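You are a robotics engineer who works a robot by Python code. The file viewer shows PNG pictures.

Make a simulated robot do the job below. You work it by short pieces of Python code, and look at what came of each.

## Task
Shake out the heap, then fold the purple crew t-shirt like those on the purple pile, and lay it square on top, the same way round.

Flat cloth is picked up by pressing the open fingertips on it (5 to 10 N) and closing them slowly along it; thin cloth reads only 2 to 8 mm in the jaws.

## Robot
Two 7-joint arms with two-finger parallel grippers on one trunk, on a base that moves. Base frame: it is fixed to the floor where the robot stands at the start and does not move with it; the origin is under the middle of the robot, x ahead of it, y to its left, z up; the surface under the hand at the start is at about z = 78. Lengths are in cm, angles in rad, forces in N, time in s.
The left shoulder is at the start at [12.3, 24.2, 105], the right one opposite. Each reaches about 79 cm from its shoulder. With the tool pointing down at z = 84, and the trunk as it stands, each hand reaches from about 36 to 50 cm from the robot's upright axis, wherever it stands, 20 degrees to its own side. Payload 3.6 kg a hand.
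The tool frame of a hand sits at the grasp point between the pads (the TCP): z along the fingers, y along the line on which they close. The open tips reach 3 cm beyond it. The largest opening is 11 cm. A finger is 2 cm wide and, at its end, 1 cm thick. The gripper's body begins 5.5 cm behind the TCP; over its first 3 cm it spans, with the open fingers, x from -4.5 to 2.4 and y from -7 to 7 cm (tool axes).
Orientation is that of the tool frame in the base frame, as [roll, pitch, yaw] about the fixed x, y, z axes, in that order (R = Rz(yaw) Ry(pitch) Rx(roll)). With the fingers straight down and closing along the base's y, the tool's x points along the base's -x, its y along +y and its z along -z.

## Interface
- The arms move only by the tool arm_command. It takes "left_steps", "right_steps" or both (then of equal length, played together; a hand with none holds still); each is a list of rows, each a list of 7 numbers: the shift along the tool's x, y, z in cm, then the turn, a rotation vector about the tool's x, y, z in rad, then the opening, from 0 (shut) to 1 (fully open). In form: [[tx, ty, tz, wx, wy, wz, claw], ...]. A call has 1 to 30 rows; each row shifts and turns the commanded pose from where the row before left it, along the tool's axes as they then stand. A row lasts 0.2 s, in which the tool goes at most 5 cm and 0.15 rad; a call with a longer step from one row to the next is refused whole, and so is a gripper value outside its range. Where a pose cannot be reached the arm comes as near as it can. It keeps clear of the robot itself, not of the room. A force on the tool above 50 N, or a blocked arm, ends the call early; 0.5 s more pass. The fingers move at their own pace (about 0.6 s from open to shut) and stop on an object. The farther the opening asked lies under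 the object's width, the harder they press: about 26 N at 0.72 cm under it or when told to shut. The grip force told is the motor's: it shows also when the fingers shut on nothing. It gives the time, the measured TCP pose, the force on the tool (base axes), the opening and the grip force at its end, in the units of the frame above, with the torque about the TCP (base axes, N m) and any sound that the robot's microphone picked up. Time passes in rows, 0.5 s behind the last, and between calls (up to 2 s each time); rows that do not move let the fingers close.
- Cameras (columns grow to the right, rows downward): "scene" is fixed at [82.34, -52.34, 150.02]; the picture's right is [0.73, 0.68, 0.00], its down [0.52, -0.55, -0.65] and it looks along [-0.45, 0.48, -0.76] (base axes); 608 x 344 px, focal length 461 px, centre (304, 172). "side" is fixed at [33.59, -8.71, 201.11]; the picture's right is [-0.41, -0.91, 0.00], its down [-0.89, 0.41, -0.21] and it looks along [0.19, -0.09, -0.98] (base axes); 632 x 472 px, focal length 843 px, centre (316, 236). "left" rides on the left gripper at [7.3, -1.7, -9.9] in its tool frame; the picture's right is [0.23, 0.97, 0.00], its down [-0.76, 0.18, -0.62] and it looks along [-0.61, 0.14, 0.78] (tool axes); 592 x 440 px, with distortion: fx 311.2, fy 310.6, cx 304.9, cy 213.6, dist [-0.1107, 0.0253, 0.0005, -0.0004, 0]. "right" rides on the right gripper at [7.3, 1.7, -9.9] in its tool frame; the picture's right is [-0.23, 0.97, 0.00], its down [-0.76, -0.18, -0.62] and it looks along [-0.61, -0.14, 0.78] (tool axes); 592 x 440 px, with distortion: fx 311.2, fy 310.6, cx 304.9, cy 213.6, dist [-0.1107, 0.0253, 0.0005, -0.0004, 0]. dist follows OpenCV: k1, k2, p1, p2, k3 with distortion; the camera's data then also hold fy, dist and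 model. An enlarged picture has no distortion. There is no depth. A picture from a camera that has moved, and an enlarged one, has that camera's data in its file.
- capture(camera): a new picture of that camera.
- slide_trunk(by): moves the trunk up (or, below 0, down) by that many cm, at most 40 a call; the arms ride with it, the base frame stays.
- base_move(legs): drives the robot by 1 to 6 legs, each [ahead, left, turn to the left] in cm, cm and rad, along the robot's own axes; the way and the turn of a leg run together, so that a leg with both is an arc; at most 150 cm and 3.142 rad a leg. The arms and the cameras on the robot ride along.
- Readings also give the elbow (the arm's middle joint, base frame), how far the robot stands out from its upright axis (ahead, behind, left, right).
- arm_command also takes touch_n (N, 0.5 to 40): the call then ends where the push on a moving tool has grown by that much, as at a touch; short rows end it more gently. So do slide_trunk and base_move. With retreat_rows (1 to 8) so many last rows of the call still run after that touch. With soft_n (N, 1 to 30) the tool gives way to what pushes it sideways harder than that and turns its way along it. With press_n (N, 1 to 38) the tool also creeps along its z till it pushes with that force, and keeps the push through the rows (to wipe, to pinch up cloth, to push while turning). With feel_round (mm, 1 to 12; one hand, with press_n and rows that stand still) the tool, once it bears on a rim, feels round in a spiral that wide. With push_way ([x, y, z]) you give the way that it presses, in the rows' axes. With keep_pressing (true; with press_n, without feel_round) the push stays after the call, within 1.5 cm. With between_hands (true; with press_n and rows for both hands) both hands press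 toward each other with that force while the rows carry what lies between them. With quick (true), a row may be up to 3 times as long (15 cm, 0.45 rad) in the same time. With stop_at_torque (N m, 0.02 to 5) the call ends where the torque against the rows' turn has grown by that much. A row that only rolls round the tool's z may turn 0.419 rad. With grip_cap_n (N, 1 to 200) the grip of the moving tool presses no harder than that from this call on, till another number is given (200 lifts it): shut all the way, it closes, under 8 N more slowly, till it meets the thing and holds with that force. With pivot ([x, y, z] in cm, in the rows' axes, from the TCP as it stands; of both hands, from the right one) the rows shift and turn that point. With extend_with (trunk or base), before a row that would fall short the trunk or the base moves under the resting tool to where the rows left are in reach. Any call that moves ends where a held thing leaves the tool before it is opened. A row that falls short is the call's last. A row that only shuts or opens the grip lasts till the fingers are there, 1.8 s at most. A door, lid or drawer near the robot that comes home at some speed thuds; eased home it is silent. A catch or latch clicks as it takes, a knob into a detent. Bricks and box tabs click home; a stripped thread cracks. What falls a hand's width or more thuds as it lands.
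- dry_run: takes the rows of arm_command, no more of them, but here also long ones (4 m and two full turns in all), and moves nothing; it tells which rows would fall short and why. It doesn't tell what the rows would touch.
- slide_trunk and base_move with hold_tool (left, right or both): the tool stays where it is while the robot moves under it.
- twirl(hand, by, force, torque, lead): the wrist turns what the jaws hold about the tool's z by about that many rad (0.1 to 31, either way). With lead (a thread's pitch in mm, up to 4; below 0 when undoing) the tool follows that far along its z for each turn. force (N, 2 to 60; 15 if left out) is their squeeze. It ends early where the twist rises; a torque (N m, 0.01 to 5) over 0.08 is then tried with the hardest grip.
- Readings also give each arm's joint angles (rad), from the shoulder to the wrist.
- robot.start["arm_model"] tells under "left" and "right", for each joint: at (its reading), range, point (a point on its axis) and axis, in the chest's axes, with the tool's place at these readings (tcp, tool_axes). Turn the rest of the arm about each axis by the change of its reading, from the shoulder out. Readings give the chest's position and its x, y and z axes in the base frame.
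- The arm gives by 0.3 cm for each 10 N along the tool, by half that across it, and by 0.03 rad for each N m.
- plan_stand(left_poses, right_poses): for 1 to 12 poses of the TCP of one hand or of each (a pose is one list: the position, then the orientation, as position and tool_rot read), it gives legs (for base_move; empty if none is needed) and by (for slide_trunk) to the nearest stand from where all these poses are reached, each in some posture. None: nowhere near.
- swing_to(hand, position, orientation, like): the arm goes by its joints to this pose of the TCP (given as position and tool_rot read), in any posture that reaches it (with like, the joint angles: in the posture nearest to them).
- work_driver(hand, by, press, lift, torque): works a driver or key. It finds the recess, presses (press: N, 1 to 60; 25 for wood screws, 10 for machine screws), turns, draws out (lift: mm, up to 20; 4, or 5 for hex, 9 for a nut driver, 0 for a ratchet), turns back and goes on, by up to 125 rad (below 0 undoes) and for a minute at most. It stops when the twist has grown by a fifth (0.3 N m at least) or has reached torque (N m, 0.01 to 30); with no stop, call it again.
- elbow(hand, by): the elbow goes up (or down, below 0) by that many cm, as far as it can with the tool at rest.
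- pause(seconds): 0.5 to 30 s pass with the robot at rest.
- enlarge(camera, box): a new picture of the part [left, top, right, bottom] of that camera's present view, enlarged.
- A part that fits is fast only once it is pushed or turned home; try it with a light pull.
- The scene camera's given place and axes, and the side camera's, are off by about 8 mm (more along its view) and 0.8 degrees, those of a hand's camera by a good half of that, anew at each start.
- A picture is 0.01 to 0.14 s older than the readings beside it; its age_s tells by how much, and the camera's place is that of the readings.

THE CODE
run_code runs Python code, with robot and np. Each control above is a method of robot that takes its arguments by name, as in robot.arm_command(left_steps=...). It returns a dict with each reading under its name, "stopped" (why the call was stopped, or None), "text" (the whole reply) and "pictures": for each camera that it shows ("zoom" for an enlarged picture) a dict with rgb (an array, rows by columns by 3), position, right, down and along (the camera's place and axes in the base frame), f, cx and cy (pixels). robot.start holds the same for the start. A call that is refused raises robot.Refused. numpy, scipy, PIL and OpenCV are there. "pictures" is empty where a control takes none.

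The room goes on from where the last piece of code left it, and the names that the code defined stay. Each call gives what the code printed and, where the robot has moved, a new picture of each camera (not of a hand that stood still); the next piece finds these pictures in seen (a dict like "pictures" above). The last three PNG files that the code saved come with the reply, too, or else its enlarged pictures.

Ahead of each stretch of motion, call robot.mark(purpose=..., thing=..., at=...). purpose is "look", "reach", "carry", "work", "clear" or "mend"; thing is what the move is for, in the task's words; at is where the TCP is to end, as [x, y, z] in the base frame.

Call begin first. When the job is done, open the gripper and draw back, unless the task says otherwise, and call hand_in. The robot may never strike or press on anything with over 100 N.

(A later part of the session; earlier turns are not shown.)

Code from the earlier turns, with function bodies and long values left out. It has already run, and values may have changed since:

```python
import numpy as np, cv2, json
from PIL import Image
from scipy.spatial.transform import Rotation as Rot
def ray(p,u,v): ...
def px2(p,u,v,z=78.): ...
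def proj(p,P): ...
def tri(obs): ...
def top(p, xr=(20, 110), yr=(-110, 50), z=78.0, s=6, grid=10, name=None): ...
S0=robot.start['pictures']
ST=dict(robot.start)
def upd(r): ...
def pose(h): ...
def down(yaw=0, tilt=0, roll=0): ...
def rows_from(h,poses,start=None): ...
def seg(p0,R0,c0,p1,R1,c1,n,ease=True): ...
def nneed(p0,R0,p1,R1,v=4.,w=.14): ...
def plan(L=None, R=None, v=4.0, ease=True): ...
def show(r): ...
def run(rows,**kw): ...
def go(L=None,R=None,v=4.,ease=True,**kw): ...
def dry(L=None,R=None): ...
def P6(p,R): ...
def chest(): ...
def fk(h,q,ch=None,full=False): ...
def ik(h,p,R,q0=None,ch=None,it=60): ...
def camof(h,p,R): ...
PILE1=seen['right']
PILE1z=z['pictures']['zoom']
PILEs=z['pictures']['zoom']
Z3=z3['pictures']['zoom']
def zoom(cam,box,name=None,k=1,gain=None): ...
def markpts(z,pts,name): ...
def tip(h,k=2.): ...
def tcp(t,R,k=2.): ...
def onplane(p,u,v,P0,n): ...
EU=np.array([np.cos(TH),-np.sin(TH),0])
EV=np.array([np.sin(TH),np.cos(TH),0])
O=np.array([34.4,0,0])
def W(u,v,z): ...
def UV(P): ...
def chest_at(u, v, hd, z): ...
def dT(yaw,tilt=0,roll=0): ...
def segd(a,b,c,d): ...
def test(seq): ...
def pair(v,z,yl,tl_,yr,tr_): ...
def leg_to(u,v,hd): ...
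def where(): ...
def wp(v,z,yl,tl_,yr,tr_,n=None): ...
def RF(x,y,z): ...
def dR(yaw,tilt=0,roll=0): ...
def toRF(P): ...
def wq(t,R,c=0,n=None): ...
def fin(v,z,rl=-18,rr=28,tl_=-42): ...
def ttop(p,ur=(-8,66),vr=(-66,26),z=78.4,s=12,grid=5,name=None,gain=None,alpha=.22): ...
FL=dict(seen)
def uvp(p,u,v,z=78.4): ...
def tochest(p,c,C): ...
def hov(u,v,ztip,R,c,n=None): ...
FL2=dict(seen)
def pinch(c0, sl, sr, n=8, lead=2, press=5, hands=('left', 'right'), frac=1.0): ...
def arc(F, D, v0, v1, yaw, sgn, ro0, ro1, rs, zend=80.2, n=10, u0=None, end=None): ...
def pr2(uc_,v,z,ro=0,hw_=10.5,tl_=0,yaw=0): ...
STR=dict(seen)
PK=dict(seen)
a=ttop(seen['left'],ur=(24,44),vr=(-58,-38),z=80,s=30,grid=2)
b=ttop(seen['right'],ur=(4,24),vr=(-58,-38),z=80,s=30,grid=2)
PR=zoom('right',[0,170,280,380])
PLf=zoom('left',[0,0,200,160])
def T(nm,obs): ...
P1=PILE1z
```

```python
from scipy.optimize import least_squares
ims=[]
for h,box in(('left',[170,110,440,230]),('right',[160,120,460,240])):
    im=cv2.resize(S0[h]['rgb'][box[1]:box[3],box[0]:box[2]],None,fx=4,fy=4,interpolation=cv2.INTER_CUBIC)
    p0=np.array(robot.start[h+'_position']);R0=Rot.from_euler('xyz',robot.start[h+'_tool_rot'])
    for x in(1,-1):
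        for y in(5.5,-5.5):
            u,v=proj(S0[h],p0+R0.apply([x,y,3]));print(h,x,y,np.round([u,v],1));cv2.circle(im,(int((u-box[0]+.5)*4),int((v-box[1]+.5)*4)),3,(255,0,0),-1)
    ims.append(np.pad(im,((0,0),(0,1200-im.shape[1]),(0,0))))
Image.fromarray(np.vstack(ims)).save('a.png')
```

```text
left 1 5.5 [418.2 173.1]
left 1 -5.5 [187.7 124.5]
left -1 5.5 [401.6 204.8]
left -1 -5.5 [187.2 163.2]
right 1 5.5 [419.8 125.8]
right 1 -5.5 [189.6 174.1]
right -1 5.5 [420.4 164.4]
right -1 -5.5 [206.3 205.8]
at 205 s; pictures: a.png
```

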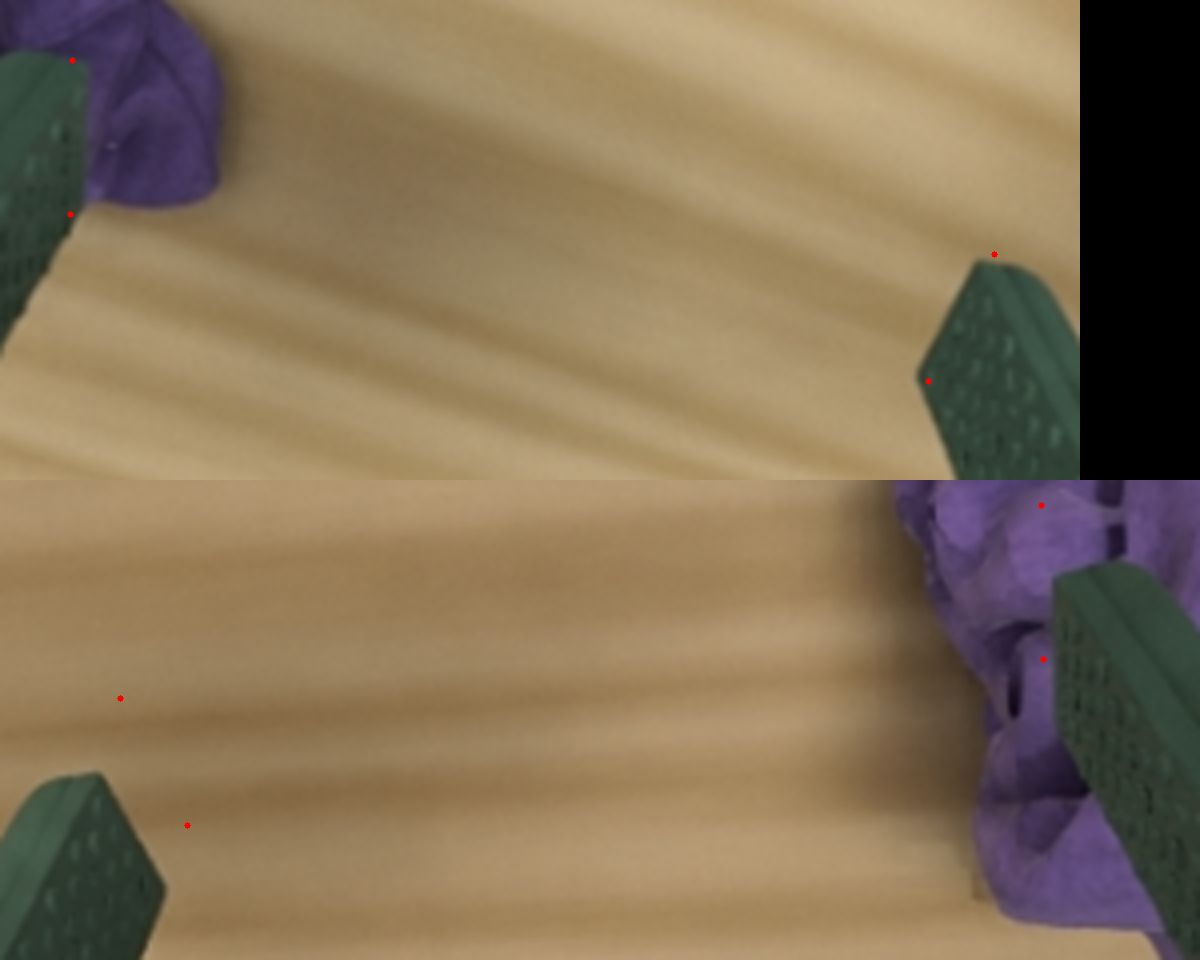

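```python
def cor(p,c,x=None):
    x=CAL[c] if x is None else x
    M=np.array([p['right'],p['down'],p['along']],float).T
    if c in REFAX and 'dist' not in p and False: pass
    q=dict(p);Mb=p.get('M0',M)
    D=Mb@Rot.from_rotvec(x[3:]).as_matrix()@Mb.T
    q['position']=np.array(p['position'])+Mb@x[:3]
    for k in('right','down','along'):q[k]=D@np.array(p[k])
    return q
REFAX={}
print([np.allclose(a['along'],b['along'],atol=2e-3) for a,b in((PR,PK['right']),(PLf,PK['left']),(P1,PILE1),(PILEs,S0['side']))])
h2=lambda u,v:(u/2,v/2)
PTS={
'hemfar':(78.4,[('side',FL['side'],91,113),('scene',FL['scene'],560,277),('left',FL['left'],490,185)]),
'hemnear':(78.4,[('side',FL['side'],161,414),('scene',FL['scene'],373,126),('left',FL['left'],141,109),('left',FL2['left'],319,74)]),
'neckfar':(78.5,[('side',FL2['side'],543,101),('right',FL['right'],179,65)]),
'necknear':(78.5,[('side',FL2['side'],571,196),('right',FL2['right'],12,32)]),
'cuff':(None,[('side',FL['side'],396,97),('right',FL['right'],327,171)]),
's_near':(78.5,[('side',STR['side'],148,389),('right',STR['right'],284,85),('scene',STR['scene'],386,135)]),
's_far':(78.7,[('side',seen['side'] and STR['side'],116,207),('left',STR['left'],271,168)]),
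'tnn':(None,[('right',PR,*h2(660,305)),('right',P1,*h2(385,160)),('right',Z3,47,97)]),
'bnn':(None,[('right',PR,*h2(752,195)),('right',P1,*h2(408,90)),('right',Z3,104,69)]),
'tns':(None,[('right',PR,*h2(262,245)),('right',P1,*h2(195,268))]),
'bns':(None,[('right',PR,*h2(400,128)),('right',P1,*h2(222,188))]),
'tfn':(None,[('left',PLf,*h2(828,235)),('right',P1,*h2(822,203)),('side',PILEs,511,305),('right',Z3,240,232),('right',FL['right'],88.5,29.5)]),
'bfn':(None,[('left',PLf,*h2(990,142)),('right',P1,*h2(820,147)),('side',PILEs,473,334),('right',Z3,269,202),('right',FL['right'],110.5,21)]),
'tfs':(None,[('left',PLf,*h2(842,742)),('right',P1,*h2(966,338)),('side',PILEs,479,144)]),
'tff':(None,[('right',P1,*h2(775,825)),('right',Z3,66,393)]),
'C':(None,[('right',PR,*h2(75,675)),('right',P1,*h2(358,675))]),
}
del PTS['s_far']
TIPS=[('left',1,5.5,414.5,175),('left',1,-5.5,191.5,126),('left',-1,5.5,399,203.5),('right',1,5.5,423,144),('right',1,-5.5,185,193),('right',-1,-5.5,201.3,222)]
CN=['left','right','side','scene'];names=list(PTS)
X0=np.array([tri([(p,u,v) for c,p,u,v in PTS[n][1]])[0] for n in names])
def resid(x):
    cal={c:x[6*i:6*i+6] for i,c in enumerate(CN)};X=x[24:].reshape(-1,3);r=[]
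    for c in CN:
        k=.6 if c in('left','right') else 1
        r+=list(cal[c][:3]/(.8*k))+list(cal[c][3:]/(.014*k))
    for n,P in zip(names,X):
        if PTS[n][0]: r.append((P[2]-PTS[n][0])/.25)
        for c,p,u,v in PTS[n][1]:
            o,d=ray(cor(p,c,cal[c]),u,v);e=(P-o)-d*((P-o)@d);r+=list(e/.3)
    for h,xx,yy,u,v in TIPS:
        p0=np.array(robot.start[h+'_position']);R0=Rot.from_euler('xyz',robot.start[h+'_tool_rot']);P=p0+R0.apply([.92*xx,yy*5.38/5.5,3])
        o,d=ray(cor(S0[h],h,cal[h]),u,v);e=(P-o)-d*((P-o)@d);r+=list(e/.08)
    return np.array(r)
sol=least_squares(resid,np.r_[np.zeros(24),X0.ravel()],loss='soft_l1')
CAL={c:sol.x[6*i:6*i+6] for i,c in enumerate(CN)}
for c in CN:print(c,np.round(CAL[c][:3],2),np.round(np.degrees(CAL[c][3:]),2))
for n,P in zip(names,sol.x[24:].reshape(-1,3)):
    print(n,np.round(UV(P),1),[round(float(np.linalg.norm(np.cross(P-ray(cor(p,c),u,v)[0],ray(cor(p,c),u,v)[1]))),2) for c,p,u,v in PTS[n][1]])
for zz in(82.5,83,83.5):
    Cn=np.array([UV(px2(cor(P1,'right'),u/2,v/2,zz))[:2] for u,v in[(192,268),(968,340),(778,828),(290,810),(385,160),(822,203)]])
    print(zz,np.round(Cn,1).tolist(),np.round([np.linalg.norm(Cn[0]-Cn[1]),np.linalg.norm(Cn[2]-Cn[3]),np.linalg.norm((Cn[4]+Cn[5]-Cn[2]-Cn[3])/2)],1))
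```

```text
[True, True, True, True]
left [ 0.05 -0.01 -0.08] [-0.02 -0.11 -0.16]
right [ 0.1  -0.73  0.51] [0.44 0.04 1.39]
side [ 0.   -0.   -0.43] [-0.03  0.2   0.22]
scene [-0.2   0.35 -0.47] [-0.44 -0.22  0.24]
hemfar [53.7 10.2 78.5] [0.13, 0.17, 0.11]
hemnear [ 7.  12.2 78.4] [0.16, 0.24, 0.14, 0.16]
neckfar [ 34.5 -56.6  78.5] [0.26, 0.26]
necknear [ 18.8 -55.9  78.4] [0.34, 0.35]
cuff [ 42.  -35.5  78.6] [0.07, 0.07]
s_near [10.8 12.8 78.4] [0.08, 0.07, 0.2]
tnn [ 19.2 -69.6  81.8] [0.24, 0.27, 0.26]
bnn [ 19.4 -68.9  77.8] [0.28, 0.26, 0.31]
tns [ 14.9 -75.5  83.1] [0.17, 0.17]
bns [ 14.8 -74.4  79.6] [0.1, 0.1]
tfn [ 32.8 -64.2  81. ] [0.15, 0.22, 0.04, 0.09, 0.12]
bfn [ 33.1 -63.8  77.1] [0.16, 0.16, 0.02, 0.1, 0.08]
tfs [ 40.  -65.1  82.3] [0.1, 0.16, 0.09]
tff [ 53.  -94.9  81.5] [0.1, 0.1]
C [ 26.2 -91.   83.9] [0.07, 0.07]
82.5 [[14.7, -76.0], [39.8, -65.1], [52.2, -94.0], [27.1, -104.3], [19.0, -69.5], [31.9, -63.7]] [27.4 27.2 35.5]
83 [[14.7, -75.7], [39.5, -64.9], [51.7, -93.4], [27.0, -103.6], [18.9, -69.3], [31.7, -63.6]] [27.  26.8 35. ]
83.5 [[14.7, -75.4], [39.2, -64.8], [51.2, -92.8], [26.8, -102.9], [18.9, -69.1], [31.5, -63.5]] [26.6 26.4 34.5]
at 205 s; pictures: none, as the robot has not moved
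```

```python
L=[hov(33.2,-20.2,85,dT(0,0,-6),.62)];R=[hov(13.2,-20.2,85,dT(0,0,-6),.62)]
d=dry(L+[hov(33.2,-20,78.3,dT(0,0,-6),.6)],R+[hov(13.2,-20,78.3,dT(0,0,-6),.6)])
if 'every row' in d['text']:
    robot.mark(purpose='reach',thing='folded t-shirt',at=list(map(float,L[-1][0])))
    r=go(L,R,v=5);where()
```

```text
every row is in reach
t=208.5 stop=None
 left p=[64.84, -23.75, 87.92] rot=[-3.037, -0.005, 3.023] F=[0.0, 0.1, -0.3] w=6.91 g=0.0 q=[1.997, 0.721, -1.731, 1.724, 2.218, -1.67, 1.658]
 right p=[45.17, -21.42, 88.06] rot=[-3.034, -0.002, 3.02] F=[0.2, -0.1, 0.0] w=6.91 g=0.1 q=[2.11, -0.333, -1.726, 1.525, 2.381, -1.754, 2.185]
 base [6.16, -25.53, -0.286] chest [16.04, -28.29, 106.3] trunk [-17.6, 58.7]
 left joints allow a turn about the tool's z of: [5.236, -1.745]
 right joints allow a turn about the tool's z of: [1.047, -5.76]
stand u,v,hd [-24.9 -28.8] -9.4 tips [ 33.1 -20.1  85.9] [ 13.3 -20.2  86.1]
at 209 s; pictures: scene, right, left, side
```

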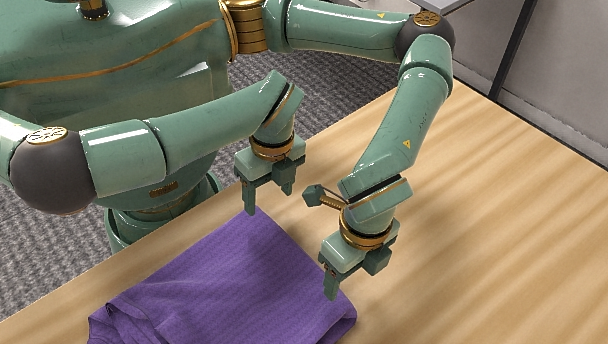

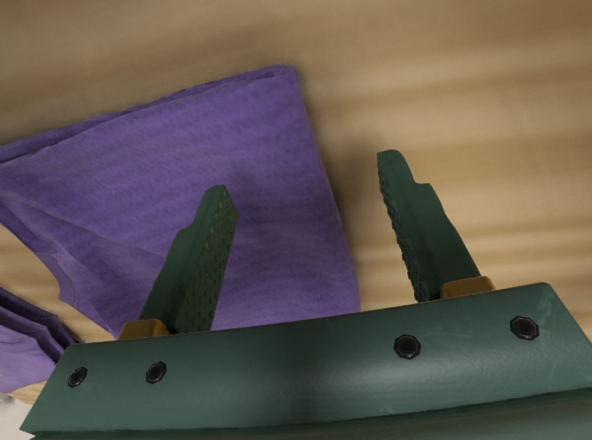

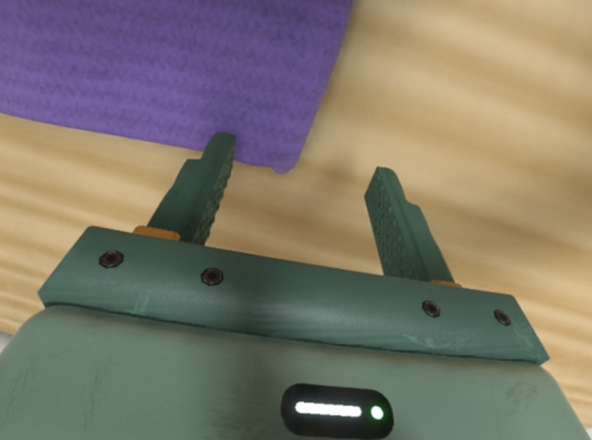

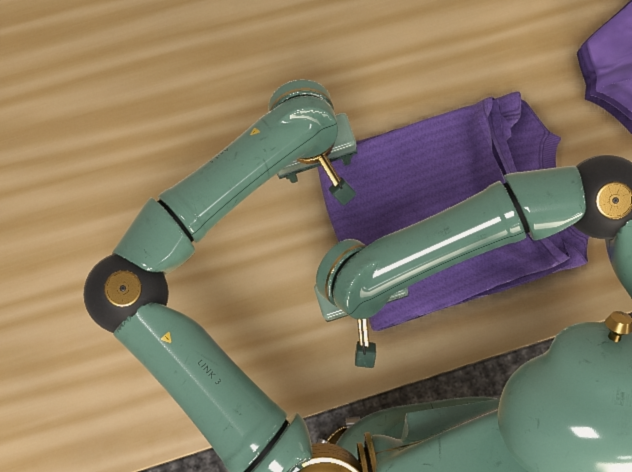

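```python
PK2=dict(seen)
a=ttop(cor(seen['left'],'left'),ur=(22,42),vr=(-32,-12),z=79.3,s=30,grid=2)
b=ttop(cor(seen['right'],'right'),ur=(4,24),vr=(-32,-12),z=79.3,s=30,grid=2)
Image.fromarray(np.hstack([a,b])).save('a.png')
ttop(cor(seen['side'],'side'),name='b.png',ur=(0,48),vr=(-70,-10),z=79.0,s=18)
A=zoom('scene',[300,270,400,344],'c.png',1.5,2.5)
```

```text
at 209 s; pictures: a.png, b.png, c.png
```

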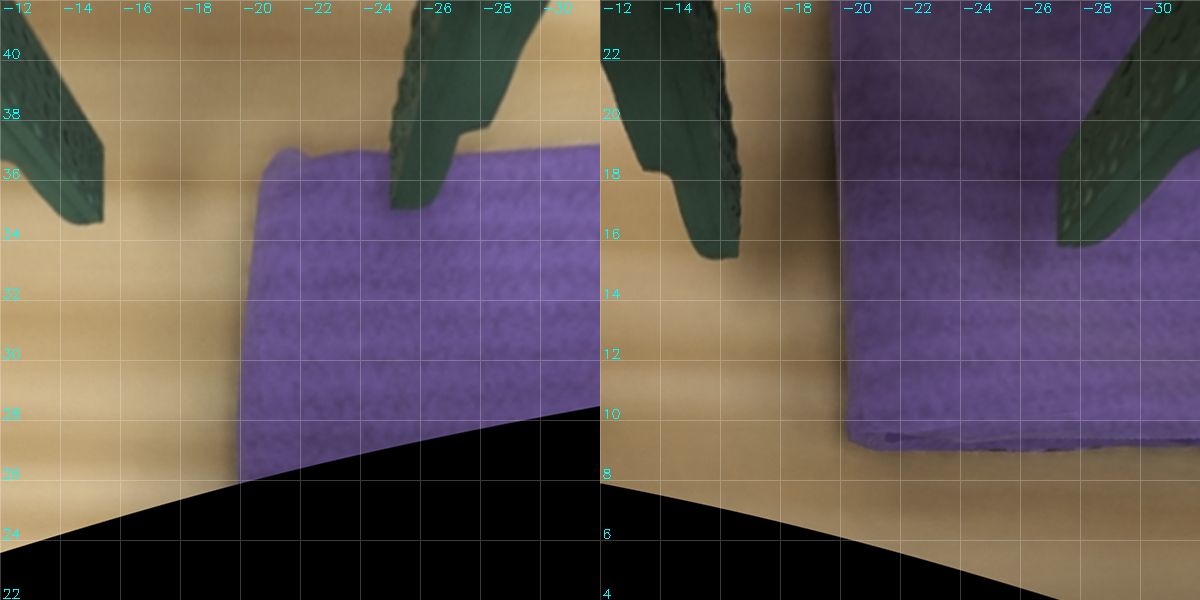

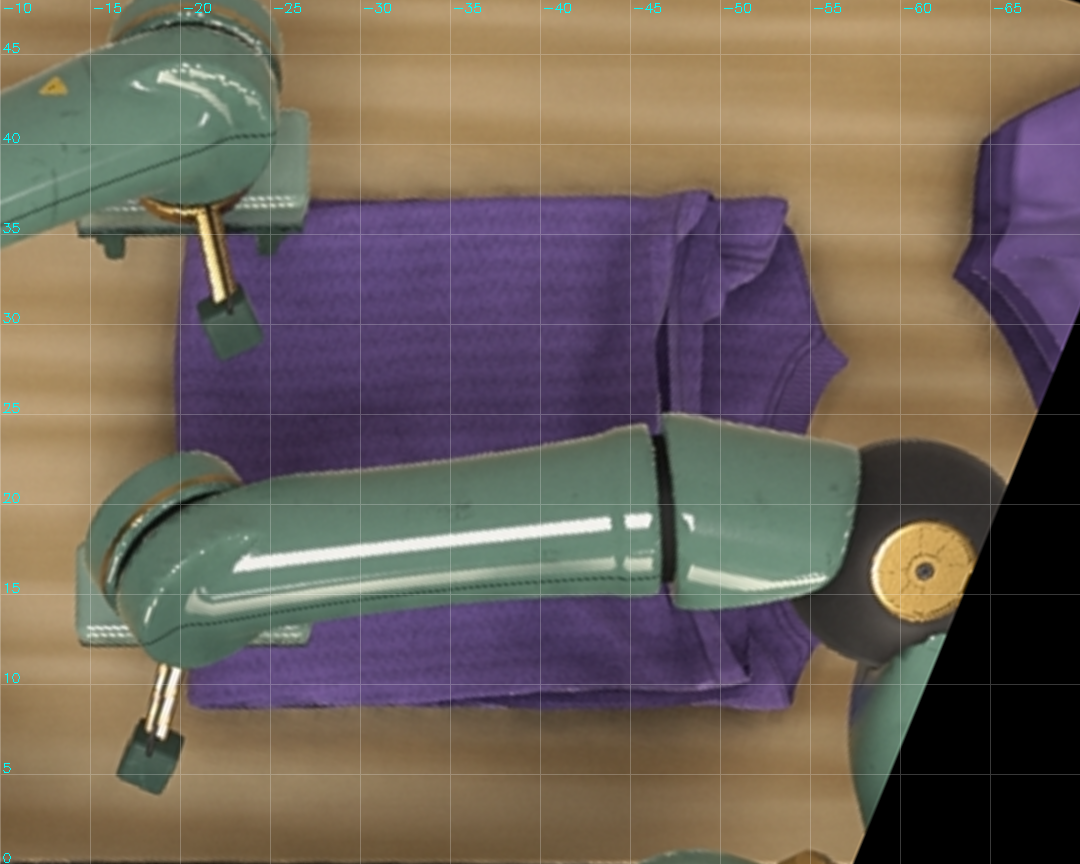

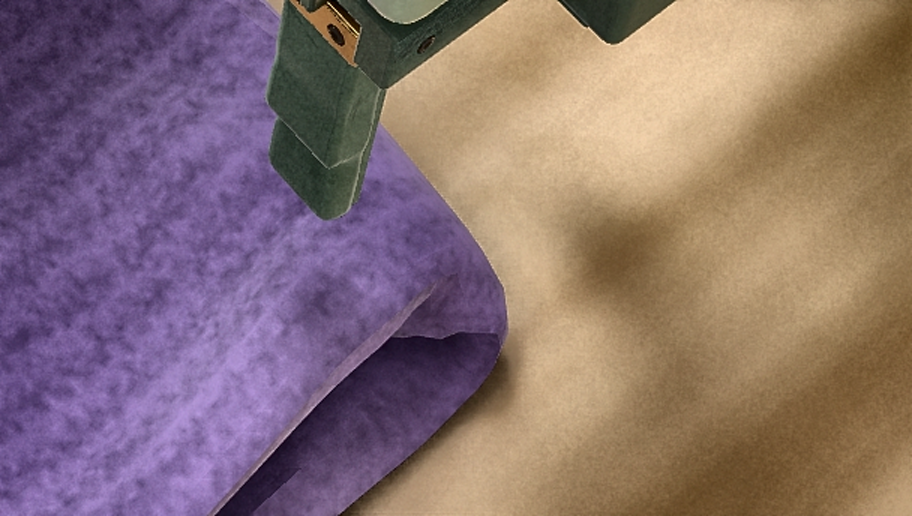

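```python
def pinch2(c0,s,n=6,lead=6,press=5,hands=('left','right'),wend=.8):
    cl=.17;st=s*(c0-cl)*11/2/n
    rr=[[0,0,0,0,0,0,c0]]*lead+[[0,st,0,0,0,0,c0+(cl-c0)*i/n] for i in range(1,n+1)]+[[0,s*(cl*11-wend)/2,0,0,0,0,0]]+[[0,0,0,0,0,0,0]]*2
    return run({h+'_steps':rr for h in hands},press_n=press)
L=[hov(33.3,-20.6,79.4,dT(0,0,-6),.55,4)];R=[hov(12.9,-20.5,79.4,dT(0,0,-6),.55,4)]
r=go(L,R)
if not r['stopped']:
    r=pinch2(.55,-1);where()
```

```text
t=209.8 stop=None
 left p=[65.04, -24.2, 82.33] rot=[-3.037, 0.005, 3.023] F=[-0.3, 0.3, 0.1] w=6.1 g=0.1 q=[1.88, 0.703, -1.742, 1.707, 2.066, -1.569, 1.627]
 right p=[44.73, -21.6, 82.36] rot=[-3.039, 0.002, 3.02] F=[0.2, -0.3, 0.2] w=5.99 g=0.0 q=[1.986, -0.342, -1.806, 1.546, 2.224, -1.679, 2.196]
 base [6.16, -25.53, -0.286] chest [16.1, -28.31, 106.22] trunk [-17.6, 58.7]
 left joints allow a turn about the tool's z of: [4.887, -1.745]
 right joints allow a turn about the tool's z of: [0.873, -5.76]
t=213.1 stop=None
 left p=[64.62, -26.84, 81.8] rot=[-3.03, 0.004, 3.023] F=[-0.3, 0.9, 3.8] w=0.81 g=18.9 q=[1.864, 0.63, -1.738, 1.669, 2.054, -1.552, 1.655]
 right p=[44.38, -24.26, 81.92] rot=[-3.044, 0.0, 3.023] F=[0.9, 1.3, 4.2] w=0.7 g=17.8 q=[1.986, -0.255, -1.822, 1.651, 2.187, -1.648, 2.197]
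 base [6.16, -25.53, -0.286] chest [16.04, -28.27, 106.25] trunk [-17.6, 58.7]
 left joints allow a turn about the tool's z of: [4.887, -1.745]
 right joints allow a turn about the tool's z of: [1.047, -5.76]
stand u,v,hd [-24.9 -28.8] -9.4 tips [ 33.3 -23.2  79.8] [ 12.8 -23.1  79.9]
at 213 s; pictures: scene, right, left, side
```

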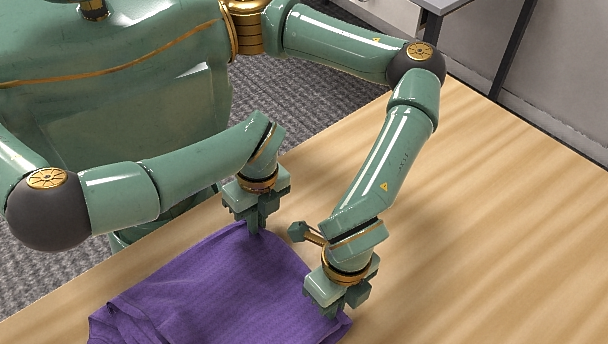

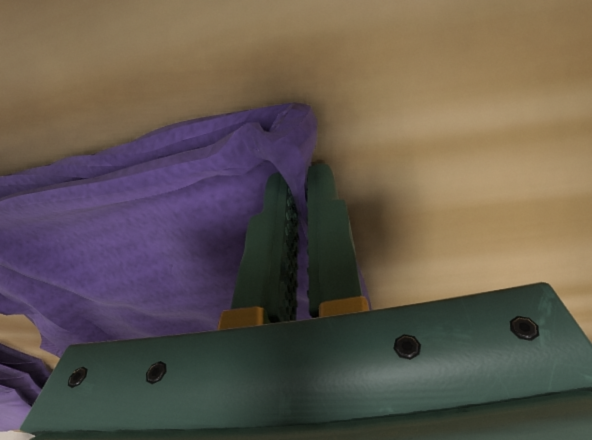

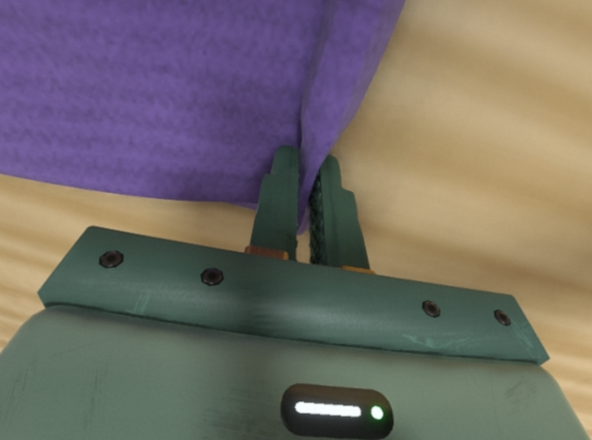

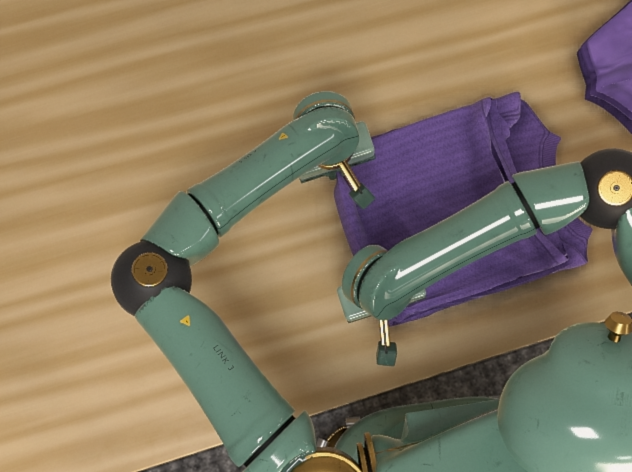

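```python
PY=23.2;PA=np.array([np.sin(np.radians(PY)),-np.cos(np.radians(PY))]);PB=np.array([np.cos(np.radians(PY)),np.sin(np.radians(PY))]);PN=np.array([25.6,-66.6]);HW=10.35
def onp(s,z,ro=0,tl_=0,b=0,tr_=0):
    c=PN+s*PA+b*PB
    return (W(*(c+HW*PB),z),dT(PY,tl_,ro)),(W(*(c-HW*PB),z),dT(PY,tr_,ro))
def PS(P): d=UV(P);return np.array([(d[:2]-PN)@PA,(d[:2]-PN)@PB,d[2]])
s0=(-24.9,-28.8,-9.4,106.3);s0b=(-24.9,-28.8,-9.4,121);s1=(-23.5,-63,-22,121);s2=(-22.5,-84,-28,121);s3=(-22.5,-84,-28,106)
test([(s0,*pr2(23.05,-42,103,0,10.35,10)),(s0b,*pr2(23.05,-42,118,0,10.35,10)),(s1,*onp(-6,119,0,10)),(s1,*onp(5,111,5,12)),(s1,*onp(16,101,12,18)),(s2,*onp(16,101,12,18)),(s3,*onp(16,101,12,18)),(s3,*onp(33.3,85,22,15)),(s3,*onp(38,90,15,20))])
```

```text
(-24.9, -28.8, -9.4, 106.3)  | l [ 2.3 -0.1 -1.7  1.   2.5 -2.   1.9] e=0.0 0.00 | r [ 2.4  0.5 -1.6  2.   2.8 -1.9  2. ] e=0.0 0.00 gap 16
(-24.9, -28.8, -9.4, 121)  | l [ 2.2 -0.2 -1.7  0.7  2.5 -2.   1.7] e=0.0 0.00 | r [ 2.3  0.4 -1.6  1.9  2.8 -2.   1.9] e=0.0 0.00 gap 14
(-23.5, -63, -22, 121)  | l [ 2.5  0.8 -2.   1.7  2.6 -2.   2.3] e=0.0 0.00 | r [ 2.2 -0.2 -1.4  1.4  2.8 -2.1  1.6] e=0.0 0.00 gap 17
(-23.5, -63, -22, 121)  | l [ 2.2  0.4 -2.   1.4  2.4 -1.9  2.3] e=0.0 0.00 | r [ 2.   0.1 -1.5  1.6  2.5 -2.   1.4] e=0.0 0.00 gap 16
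(-23.5, -63, -22, 121)  | l [ 1.9 -0.1 -2.   0.6  2.3 -2.   2. ] e=0.0 0.00 | r [ 1.6  0.3 -1.4  1.4  2.3 -2.   1. ] e=0.0 0.00 gap 14
(-22.5, -84, -28, 121)  | l [ 2.1  0.8 -2.1  1.7  2.1 -1.8  2.2] e=0.0 0.00 | r [ 1.7 -0.3 -1.4  1.1  2.2 -1.9  1.2] e=0.0 0.00 gap 14
(-22.5, -84, -28, 106)  | l [ 2.6  0.8 -2.1  1.7  2.5 -2.2  2.4] e=0.0 0.00 | r [ 2.1 -0.4 -1.3  1.1  2.6 -2.1  1.4] e=0.0 0.00 gap 14
(-22.5, -84, -28, 106)  | l [ 2.   0.2 -2.   0.8  2.4 -2.1  2.1] e=0.0 0.00 | r [ 1.7 -0.1 -1.2  1.   2.3 -2.1  0.9] e=0.0 0.00 gap 15
(-22.5, -84, -28, 106)  | l [ 2.1  0.1 -2.   0.6  2.3 -2.1  2. ] e=0.0 0.00 | r [ 1.8 -0.1 -1.2  0.9  2.4 -2.2  0.9] e=0.0 0.00 gap 13
at 213 s; pictures: none, as the robot has not moved
```

```python
def wt(t,R,c=0,n=None): return (t-3*R.apply([0,0,1]),R,c)+((n,) if n else ())
l1,r1=pr2(23.05,-24,82,-3,10.35,0);l2,r2=pr2(23.05,-43,102,0,10.35,10)
L=[wt(*l1,0,2),wt(*l2,0,11)];R=[wt(*r1,0,2),wt(*r2,0,11)]
d=dry(L,R)
if 'every row' in d['text']:
    robot.mark(purpose='carry',thing='folded t-shirt to the purple pile',at=list(map(float,onp(33.3,87)[0][0])))
    r=go(L,R,ease=False);where()
    if not r['stopped']:
        r=upd(robot.slide_trunk(by=17));show(r);where()
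```

```text
every row is in reach
t=216.8 stop=None
 left p=[61.77, -46.86, 104.75] rot=[-3.14, 0.175, 3.015] F=[-0.5, 0.0, -1.1] w=0.78 g=17.6 q=[2.306, -0.094, -1.698, 0.974, 2.529, -1.99, 1.871]
 right p=[41.75, -44.17, 104.95] rot=[-3.136, 0.002, 3.023] F=[1.3, 0.0, -0.6] w=0.68 g=16.4 q=[2.45, 0.499, -1.576, 2.035, 2.791, -1.939, 2.002]
 base [6.16, -25.54, -0.286] chest [16.07, -28.3, 106.29] trunk [-17.6, 58.7]
 left joints allow a turn about the tool's z of: [5.411, -1.396]
 right joints allow a turn about the tool's z of: [1.396, -5.236]
stand u,v,hd [-24.9 -28.8] -9.4 tips [ 33.2 -43.2 102.8] [ 12.6 -43.  103. ]
t=219.7 stop=None
 left p=[61.86, -46.87, 119.05] rot=[3.136, 0.176, 3.016] F=[-0.8, 0.7, -1.1] w=0.78 g=17.6 q=[2.11, -0.342, -1.826, 0.374, 2.628, -2.063, 1.559]
 right p=[41.93, -44.26, 119.28] rot=[-3.14, 0.0, 3.021] F=[1.0, -0.2, -0.3] w=0.68 g=17.2 q=[2.271, 0.468, -1.623, 1.854, 2.766, -1.991, 1.878]
 base [6.16, -25.53, -0.286] chest [11.18, -26.88, 120.08] trunk [-32.1, 44.2]
 left hand out of reach, approached as far as the arm can: row 1
stand u,v,hd [-24.9 -28.8] -9.4 tips [ 33.3 -43.2 117.1] [ 12.8 -43.  117.3]
at 220 s; pictures: scene, right, left, side
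```

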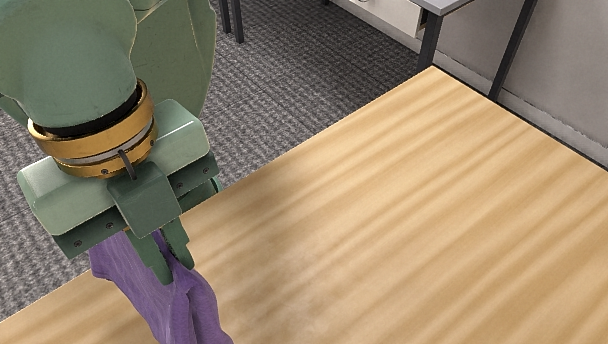

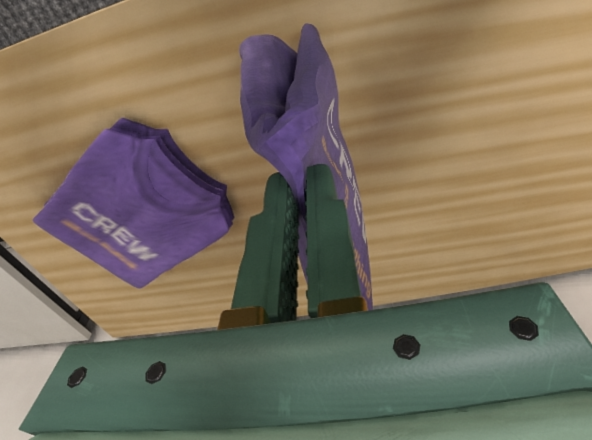

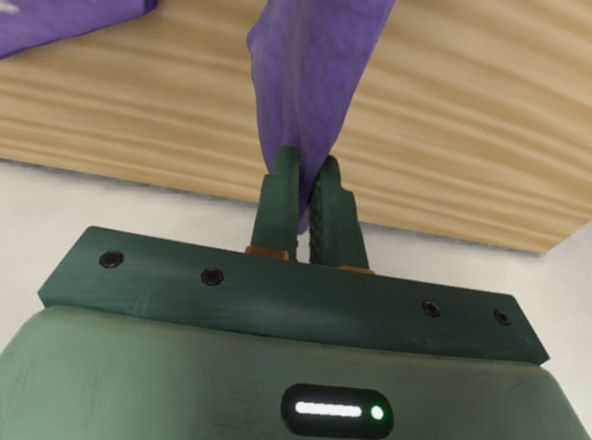

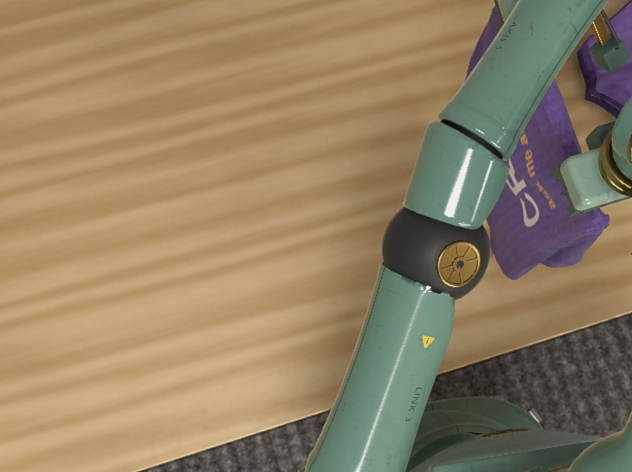

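```python
HG=dict(seen)
A=zoom('right',[220,0,400,200],'a.png',1.6,2.5)
B=zoom('side',[460,120,632,300],'b.png',1.6,2.5)
P3=zoom('right',[20,100,260,300],'c.png',2)
```

```text
at 221 s; pictures: a.png, b.png, c.png
```

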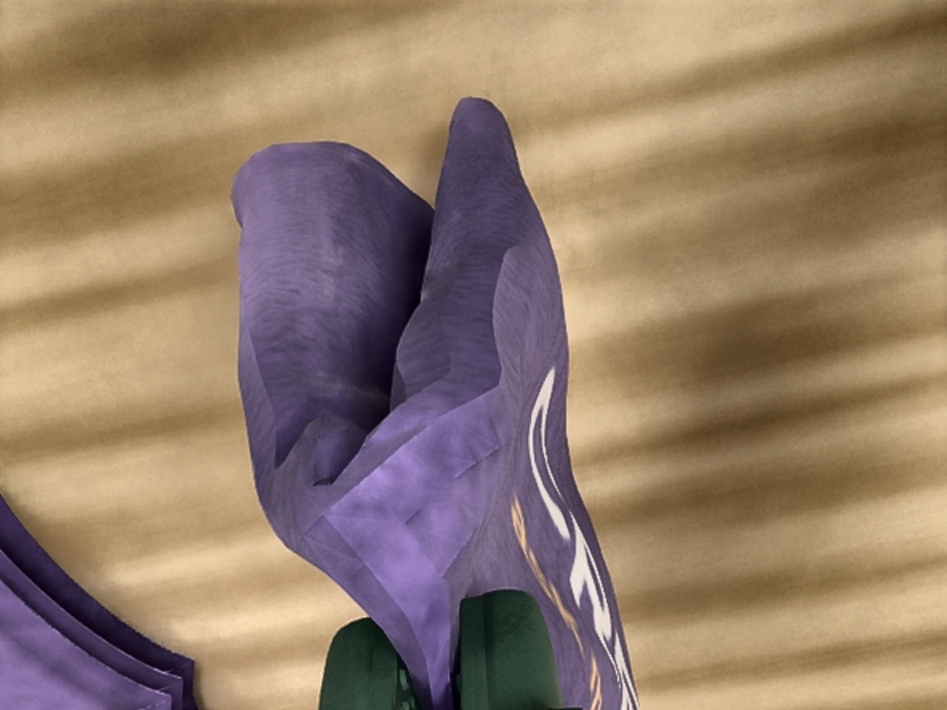

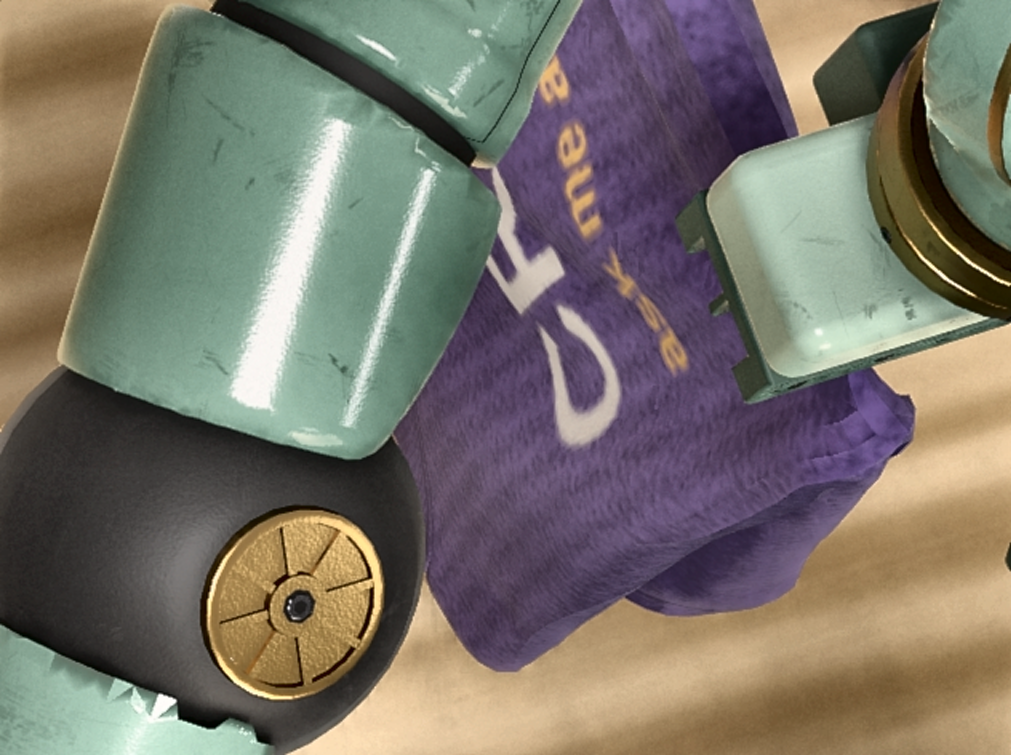

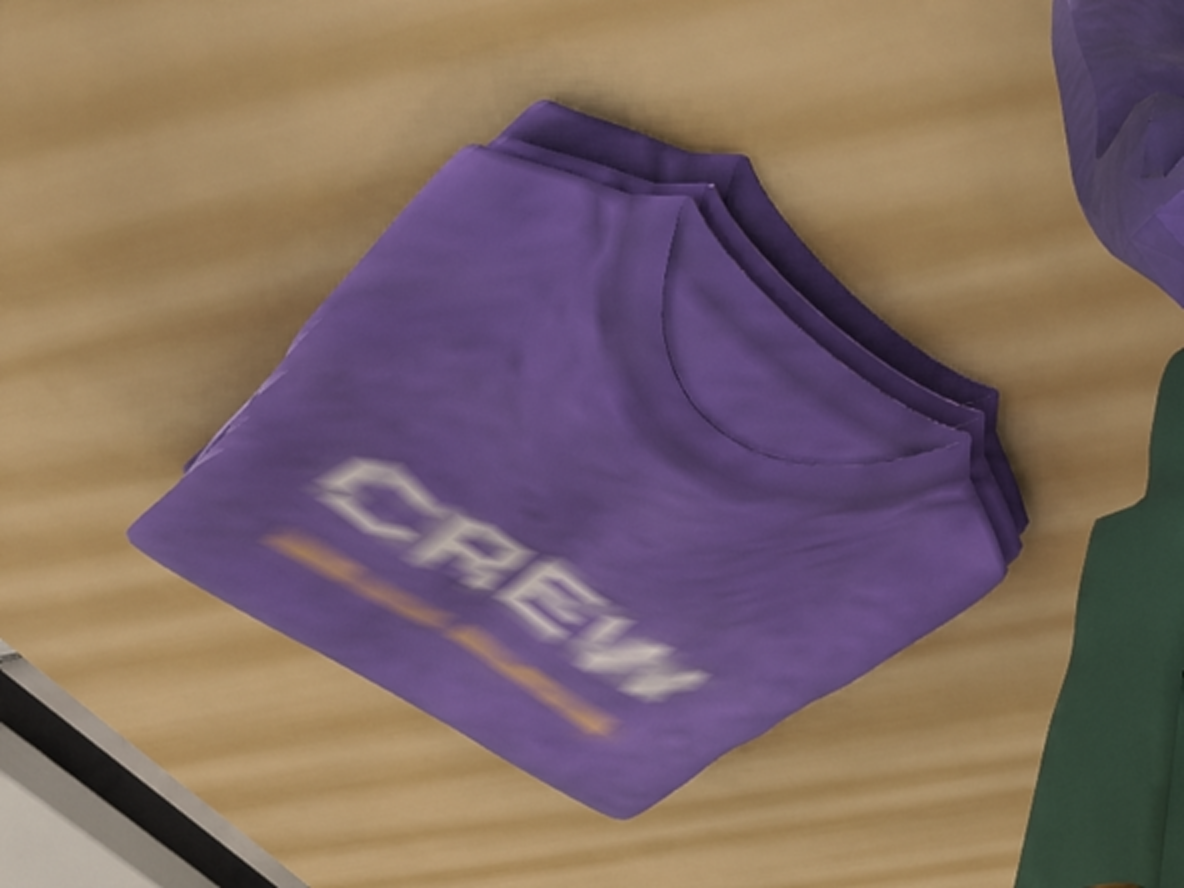

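```python
c3=cor(P3,'right');c1_=cor(P1,'right')
for nm,a,b in[('near sh',(465,147),(192,268)),('far sh',(1005,570),(968,340)),('far fold',(625,820),(778,828)),('near fold',(128,535),(290,810)),('nn',(690,197),(385,160)),('fn',(968,435),(822,203))]:
    X,e=tri([(c3,*a),(c1_,b[0]/2,b[1]/2)]);print(nm,np.round(PS(X),1),np.round(e[0],2),np.round(PS(px2(c3,*a,82.4)),1))
r=upd(robot.base_move(legs=[leg_to(-24,-47,-20)],hold_tool='both'));show(r);where()
if not r['stopped']:
    u0,v0=UV(ST['robot x, y, heading'][:2]+[0])[:2]
    r=upd(robot.base_move(legs=[leg_to(-23.8,v0-14,-20)]));show(r);where()
    l1,r1=onp(-7,117.5,0,10)
    L=[wt(*l1,0,7)];R=[wt(*r1,0,7)]
    d=dry(L,R)
    if 'every row' in d['text']:
        r=go(L,R);where()
```

```text
near sh [  2.9 -12.9  84.9] 0.16 [  4.7 -13.   82.4]
far sh [ 4.8 14.4 81.5] 0.3 [ 4.1 14.3 82.4]
far fold [26.  10.8 89. ] 0.34 [35.2 14.3 82.4]
near fold [ 28.  -12.1  87.4] 0.25 [ 34.7 -12.4  82.4]
nn [-0.3 -7.  82.8] 0.34 [-0.3 -6.7 82.4]
fn [-0.   7.5 82. ] 0.41 [-0.4  7.7 82.4]
t=225.5 stop=None
 left p=[61.79, -46.48, 119.18] rot=[3.14, 0.178, 3.021] F=[-0.3, 0.4, -1.0] w=0.78 g=17.6 q=[2.347, 0.686, -1.915, 1.616, 2.51, -1.918, 1.822]
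 right p=[41.86, -43.79, 119.34] rot=[-3.138, -0.002, 3.023] F=[0.4, -0.1, -0.4] w=0.68 g=17.0 q=[2.3, -0.291, -1.548, 1.279, 2.789, -1.943, 1.866]
 base [5.2, -43.64, -0.465] chest [9.42, -45.68, 120.17] trunk [-31.5, 44.8]
stand u,v,hd [-23.7 -46.9] -19.7 tips [ 33.2 -42.8 117.2] [ 12.7 -42.6 117.3]
t=227.5 stop=None
 left p=[59.91, -60.73, 119.17] rot=[3.138, 0.178, 3.016] F=[-0.3, 0.2, -1.1] w=0.78 g=17.7 q=[2.347, 0.686, -1.913, 1.616, 2.51, -1.918, 1.822]
 right p=[39.99, -57.97, 119.34] rot=[-3.138, -0.002, 3.018] F=[0.4, -0.3, -0.6] w=0.68 g=16.8 q=[2.3, -0.291, -1.548, 1.279, 2.789, -1.943, 1.866]
 base [3.18, -57.43, -0.473] chest [7.54, -59.66, 120.16] trunk [-31.5, 44.8]
stand u,v,hd [-24.  -60.8] -20.1 tips [ 33.  -57.2 117.2] [ 12.6 -56.9 117.3]
every row is in reach
t=230.1 stop=None
 left p=[59.16, -59.56, 120.45] rot=[3.141, 0.169, -2.858] F=[-0.4, 0.2, -1.4] w=0.76 g=17.9 q=[2.468, 0.635, -2.054, 1.6, 2.613, -1.925, 2.194]
 right p=[39.82, -65.27, 120.55] rot=[-3.142, 0.004, -2.859] F=[0.9, 0.0, -0.4] w=0.65 g=16.4 q=[2.197, -0.075, -1.459, 1.449, 2.758, -2.082, 1.532]
 base [3.18, -57.43, -0.473] chest [7.54, -59.51, 120.18] trunk [-31.5, 44.8]
 left joints allow a turn about the tool's z of: [5.934, -1.047]
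 right joints allow a turn about the tool's z of: [1.745, -5.061]
stand u,v,hd [-24.  -60.8] -20.1 tips [ 32.1 -56.  118.5] [ 13.3 -64.1 118.6]
at 230 s; pictures: scene, right, left, side
```

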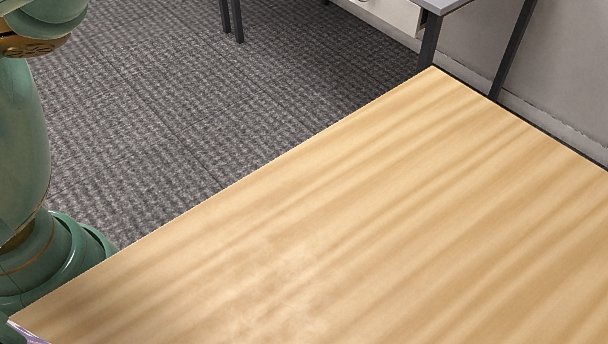

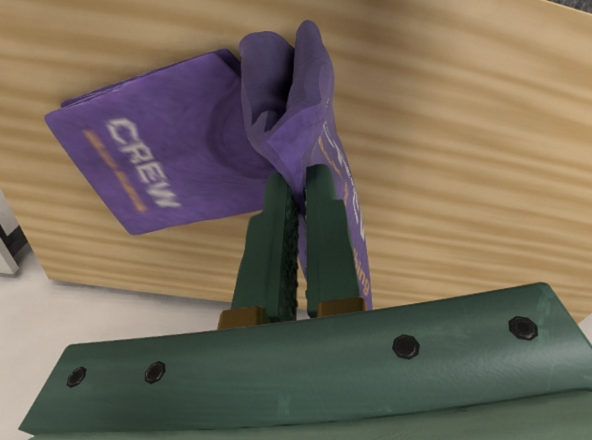

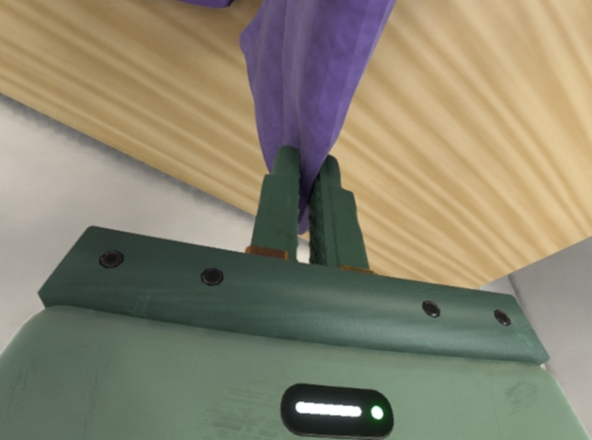

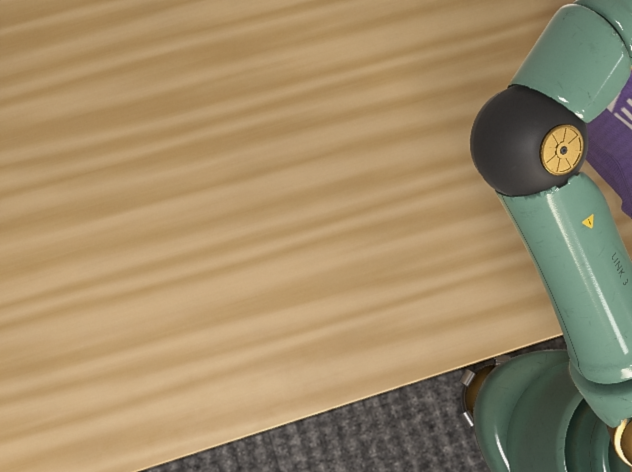

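```python
P4=zoom('right',[20,10,340,260],'a.png',2)
c4=cor(seen['right'],'right')
for nm,a,b,c in[('near fold',(45,115),(128,535),(290,810)),('far fold',(133,235),(625,820),(778,828))]:
    X,e=tri([(c4,*a),(c3,*b),(c1_,c[0]/2,c[1]/2)]);print(nm,np.round(PS(X),1),np.round(e,2),np.round(PS(px2(c4,*a,82.4)),1))
def ptop(p,z,name,sr=(-12,46),br=(-22,22),s=18,grid=4):
    bs=br[1]-np.arange(int((br[1]-br[0])*s))/s; ss=sr[0]+np.arange(int((sr[1]-sr[0])*s))/s
    Bm,Sm=np.meshgrid(bs,ss,indexing='ij');U=PN[0]+Sm*PA[0]+Bm*PB[0];V=PN[1]+Sm*PA[1]+Bm*PB[1]
    u,v=proj(p,O+U[...,None]*EU+V[...,None]*EV+np.array([0,0,z]));im=cv2.remap(np.ascontiguousarray(p['rgb']),u.astype('f4'),v.astype('f4'),cv2.INTER_CUBIC)
    ov=im.copy()
    for b in np.arange(-20,21,grid): cv2.line(ov,(0,int((br[1]-b)*s)),(im.shape[1],int((br[1]-b)*s)),(255,255,255),1)
    for a in np.arange(-12,47,grid): cv2.line(ov,(int((a-sr[0])*s),0),(int((a-sr[0])*s),im.shape[0]),(255,255,255),1)
    im=cv2.addWeighted(ov,.2,im,.8,0)
    for b in np.arange(-20,21,grid): cv2.putText(im,'%d'%b,(2,int((br[1]-b)*s)-2),0,.45,(0,255,255),1)
    for a in np.arange(-12,47,grid): cv2.putText(im,'%d'%a,(int((a-sr[0])*s)+2,12),0,.45,(0,255,255),1)
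    if name: Image.fromarray(im).save(name)
    return im
ptop(c4,82.4,'b.png');print(PS(tip('left',3)),PS(tip('right',3)))
```

```text
near fold [ 33.6 -12.7  83.6] [0.25 0.5  0.44] [ 35.  -12.5  82.4]
far fold [34.4 13.7 83.3] [0.19 0.35 0.39] [35.4 14.5 82.4]
[ -7.19271573  10.32186518 117.49274015] [ -7.12010855 -10.33590432 117.55002425]
at 232 s; pictures: a.png, b.png
```

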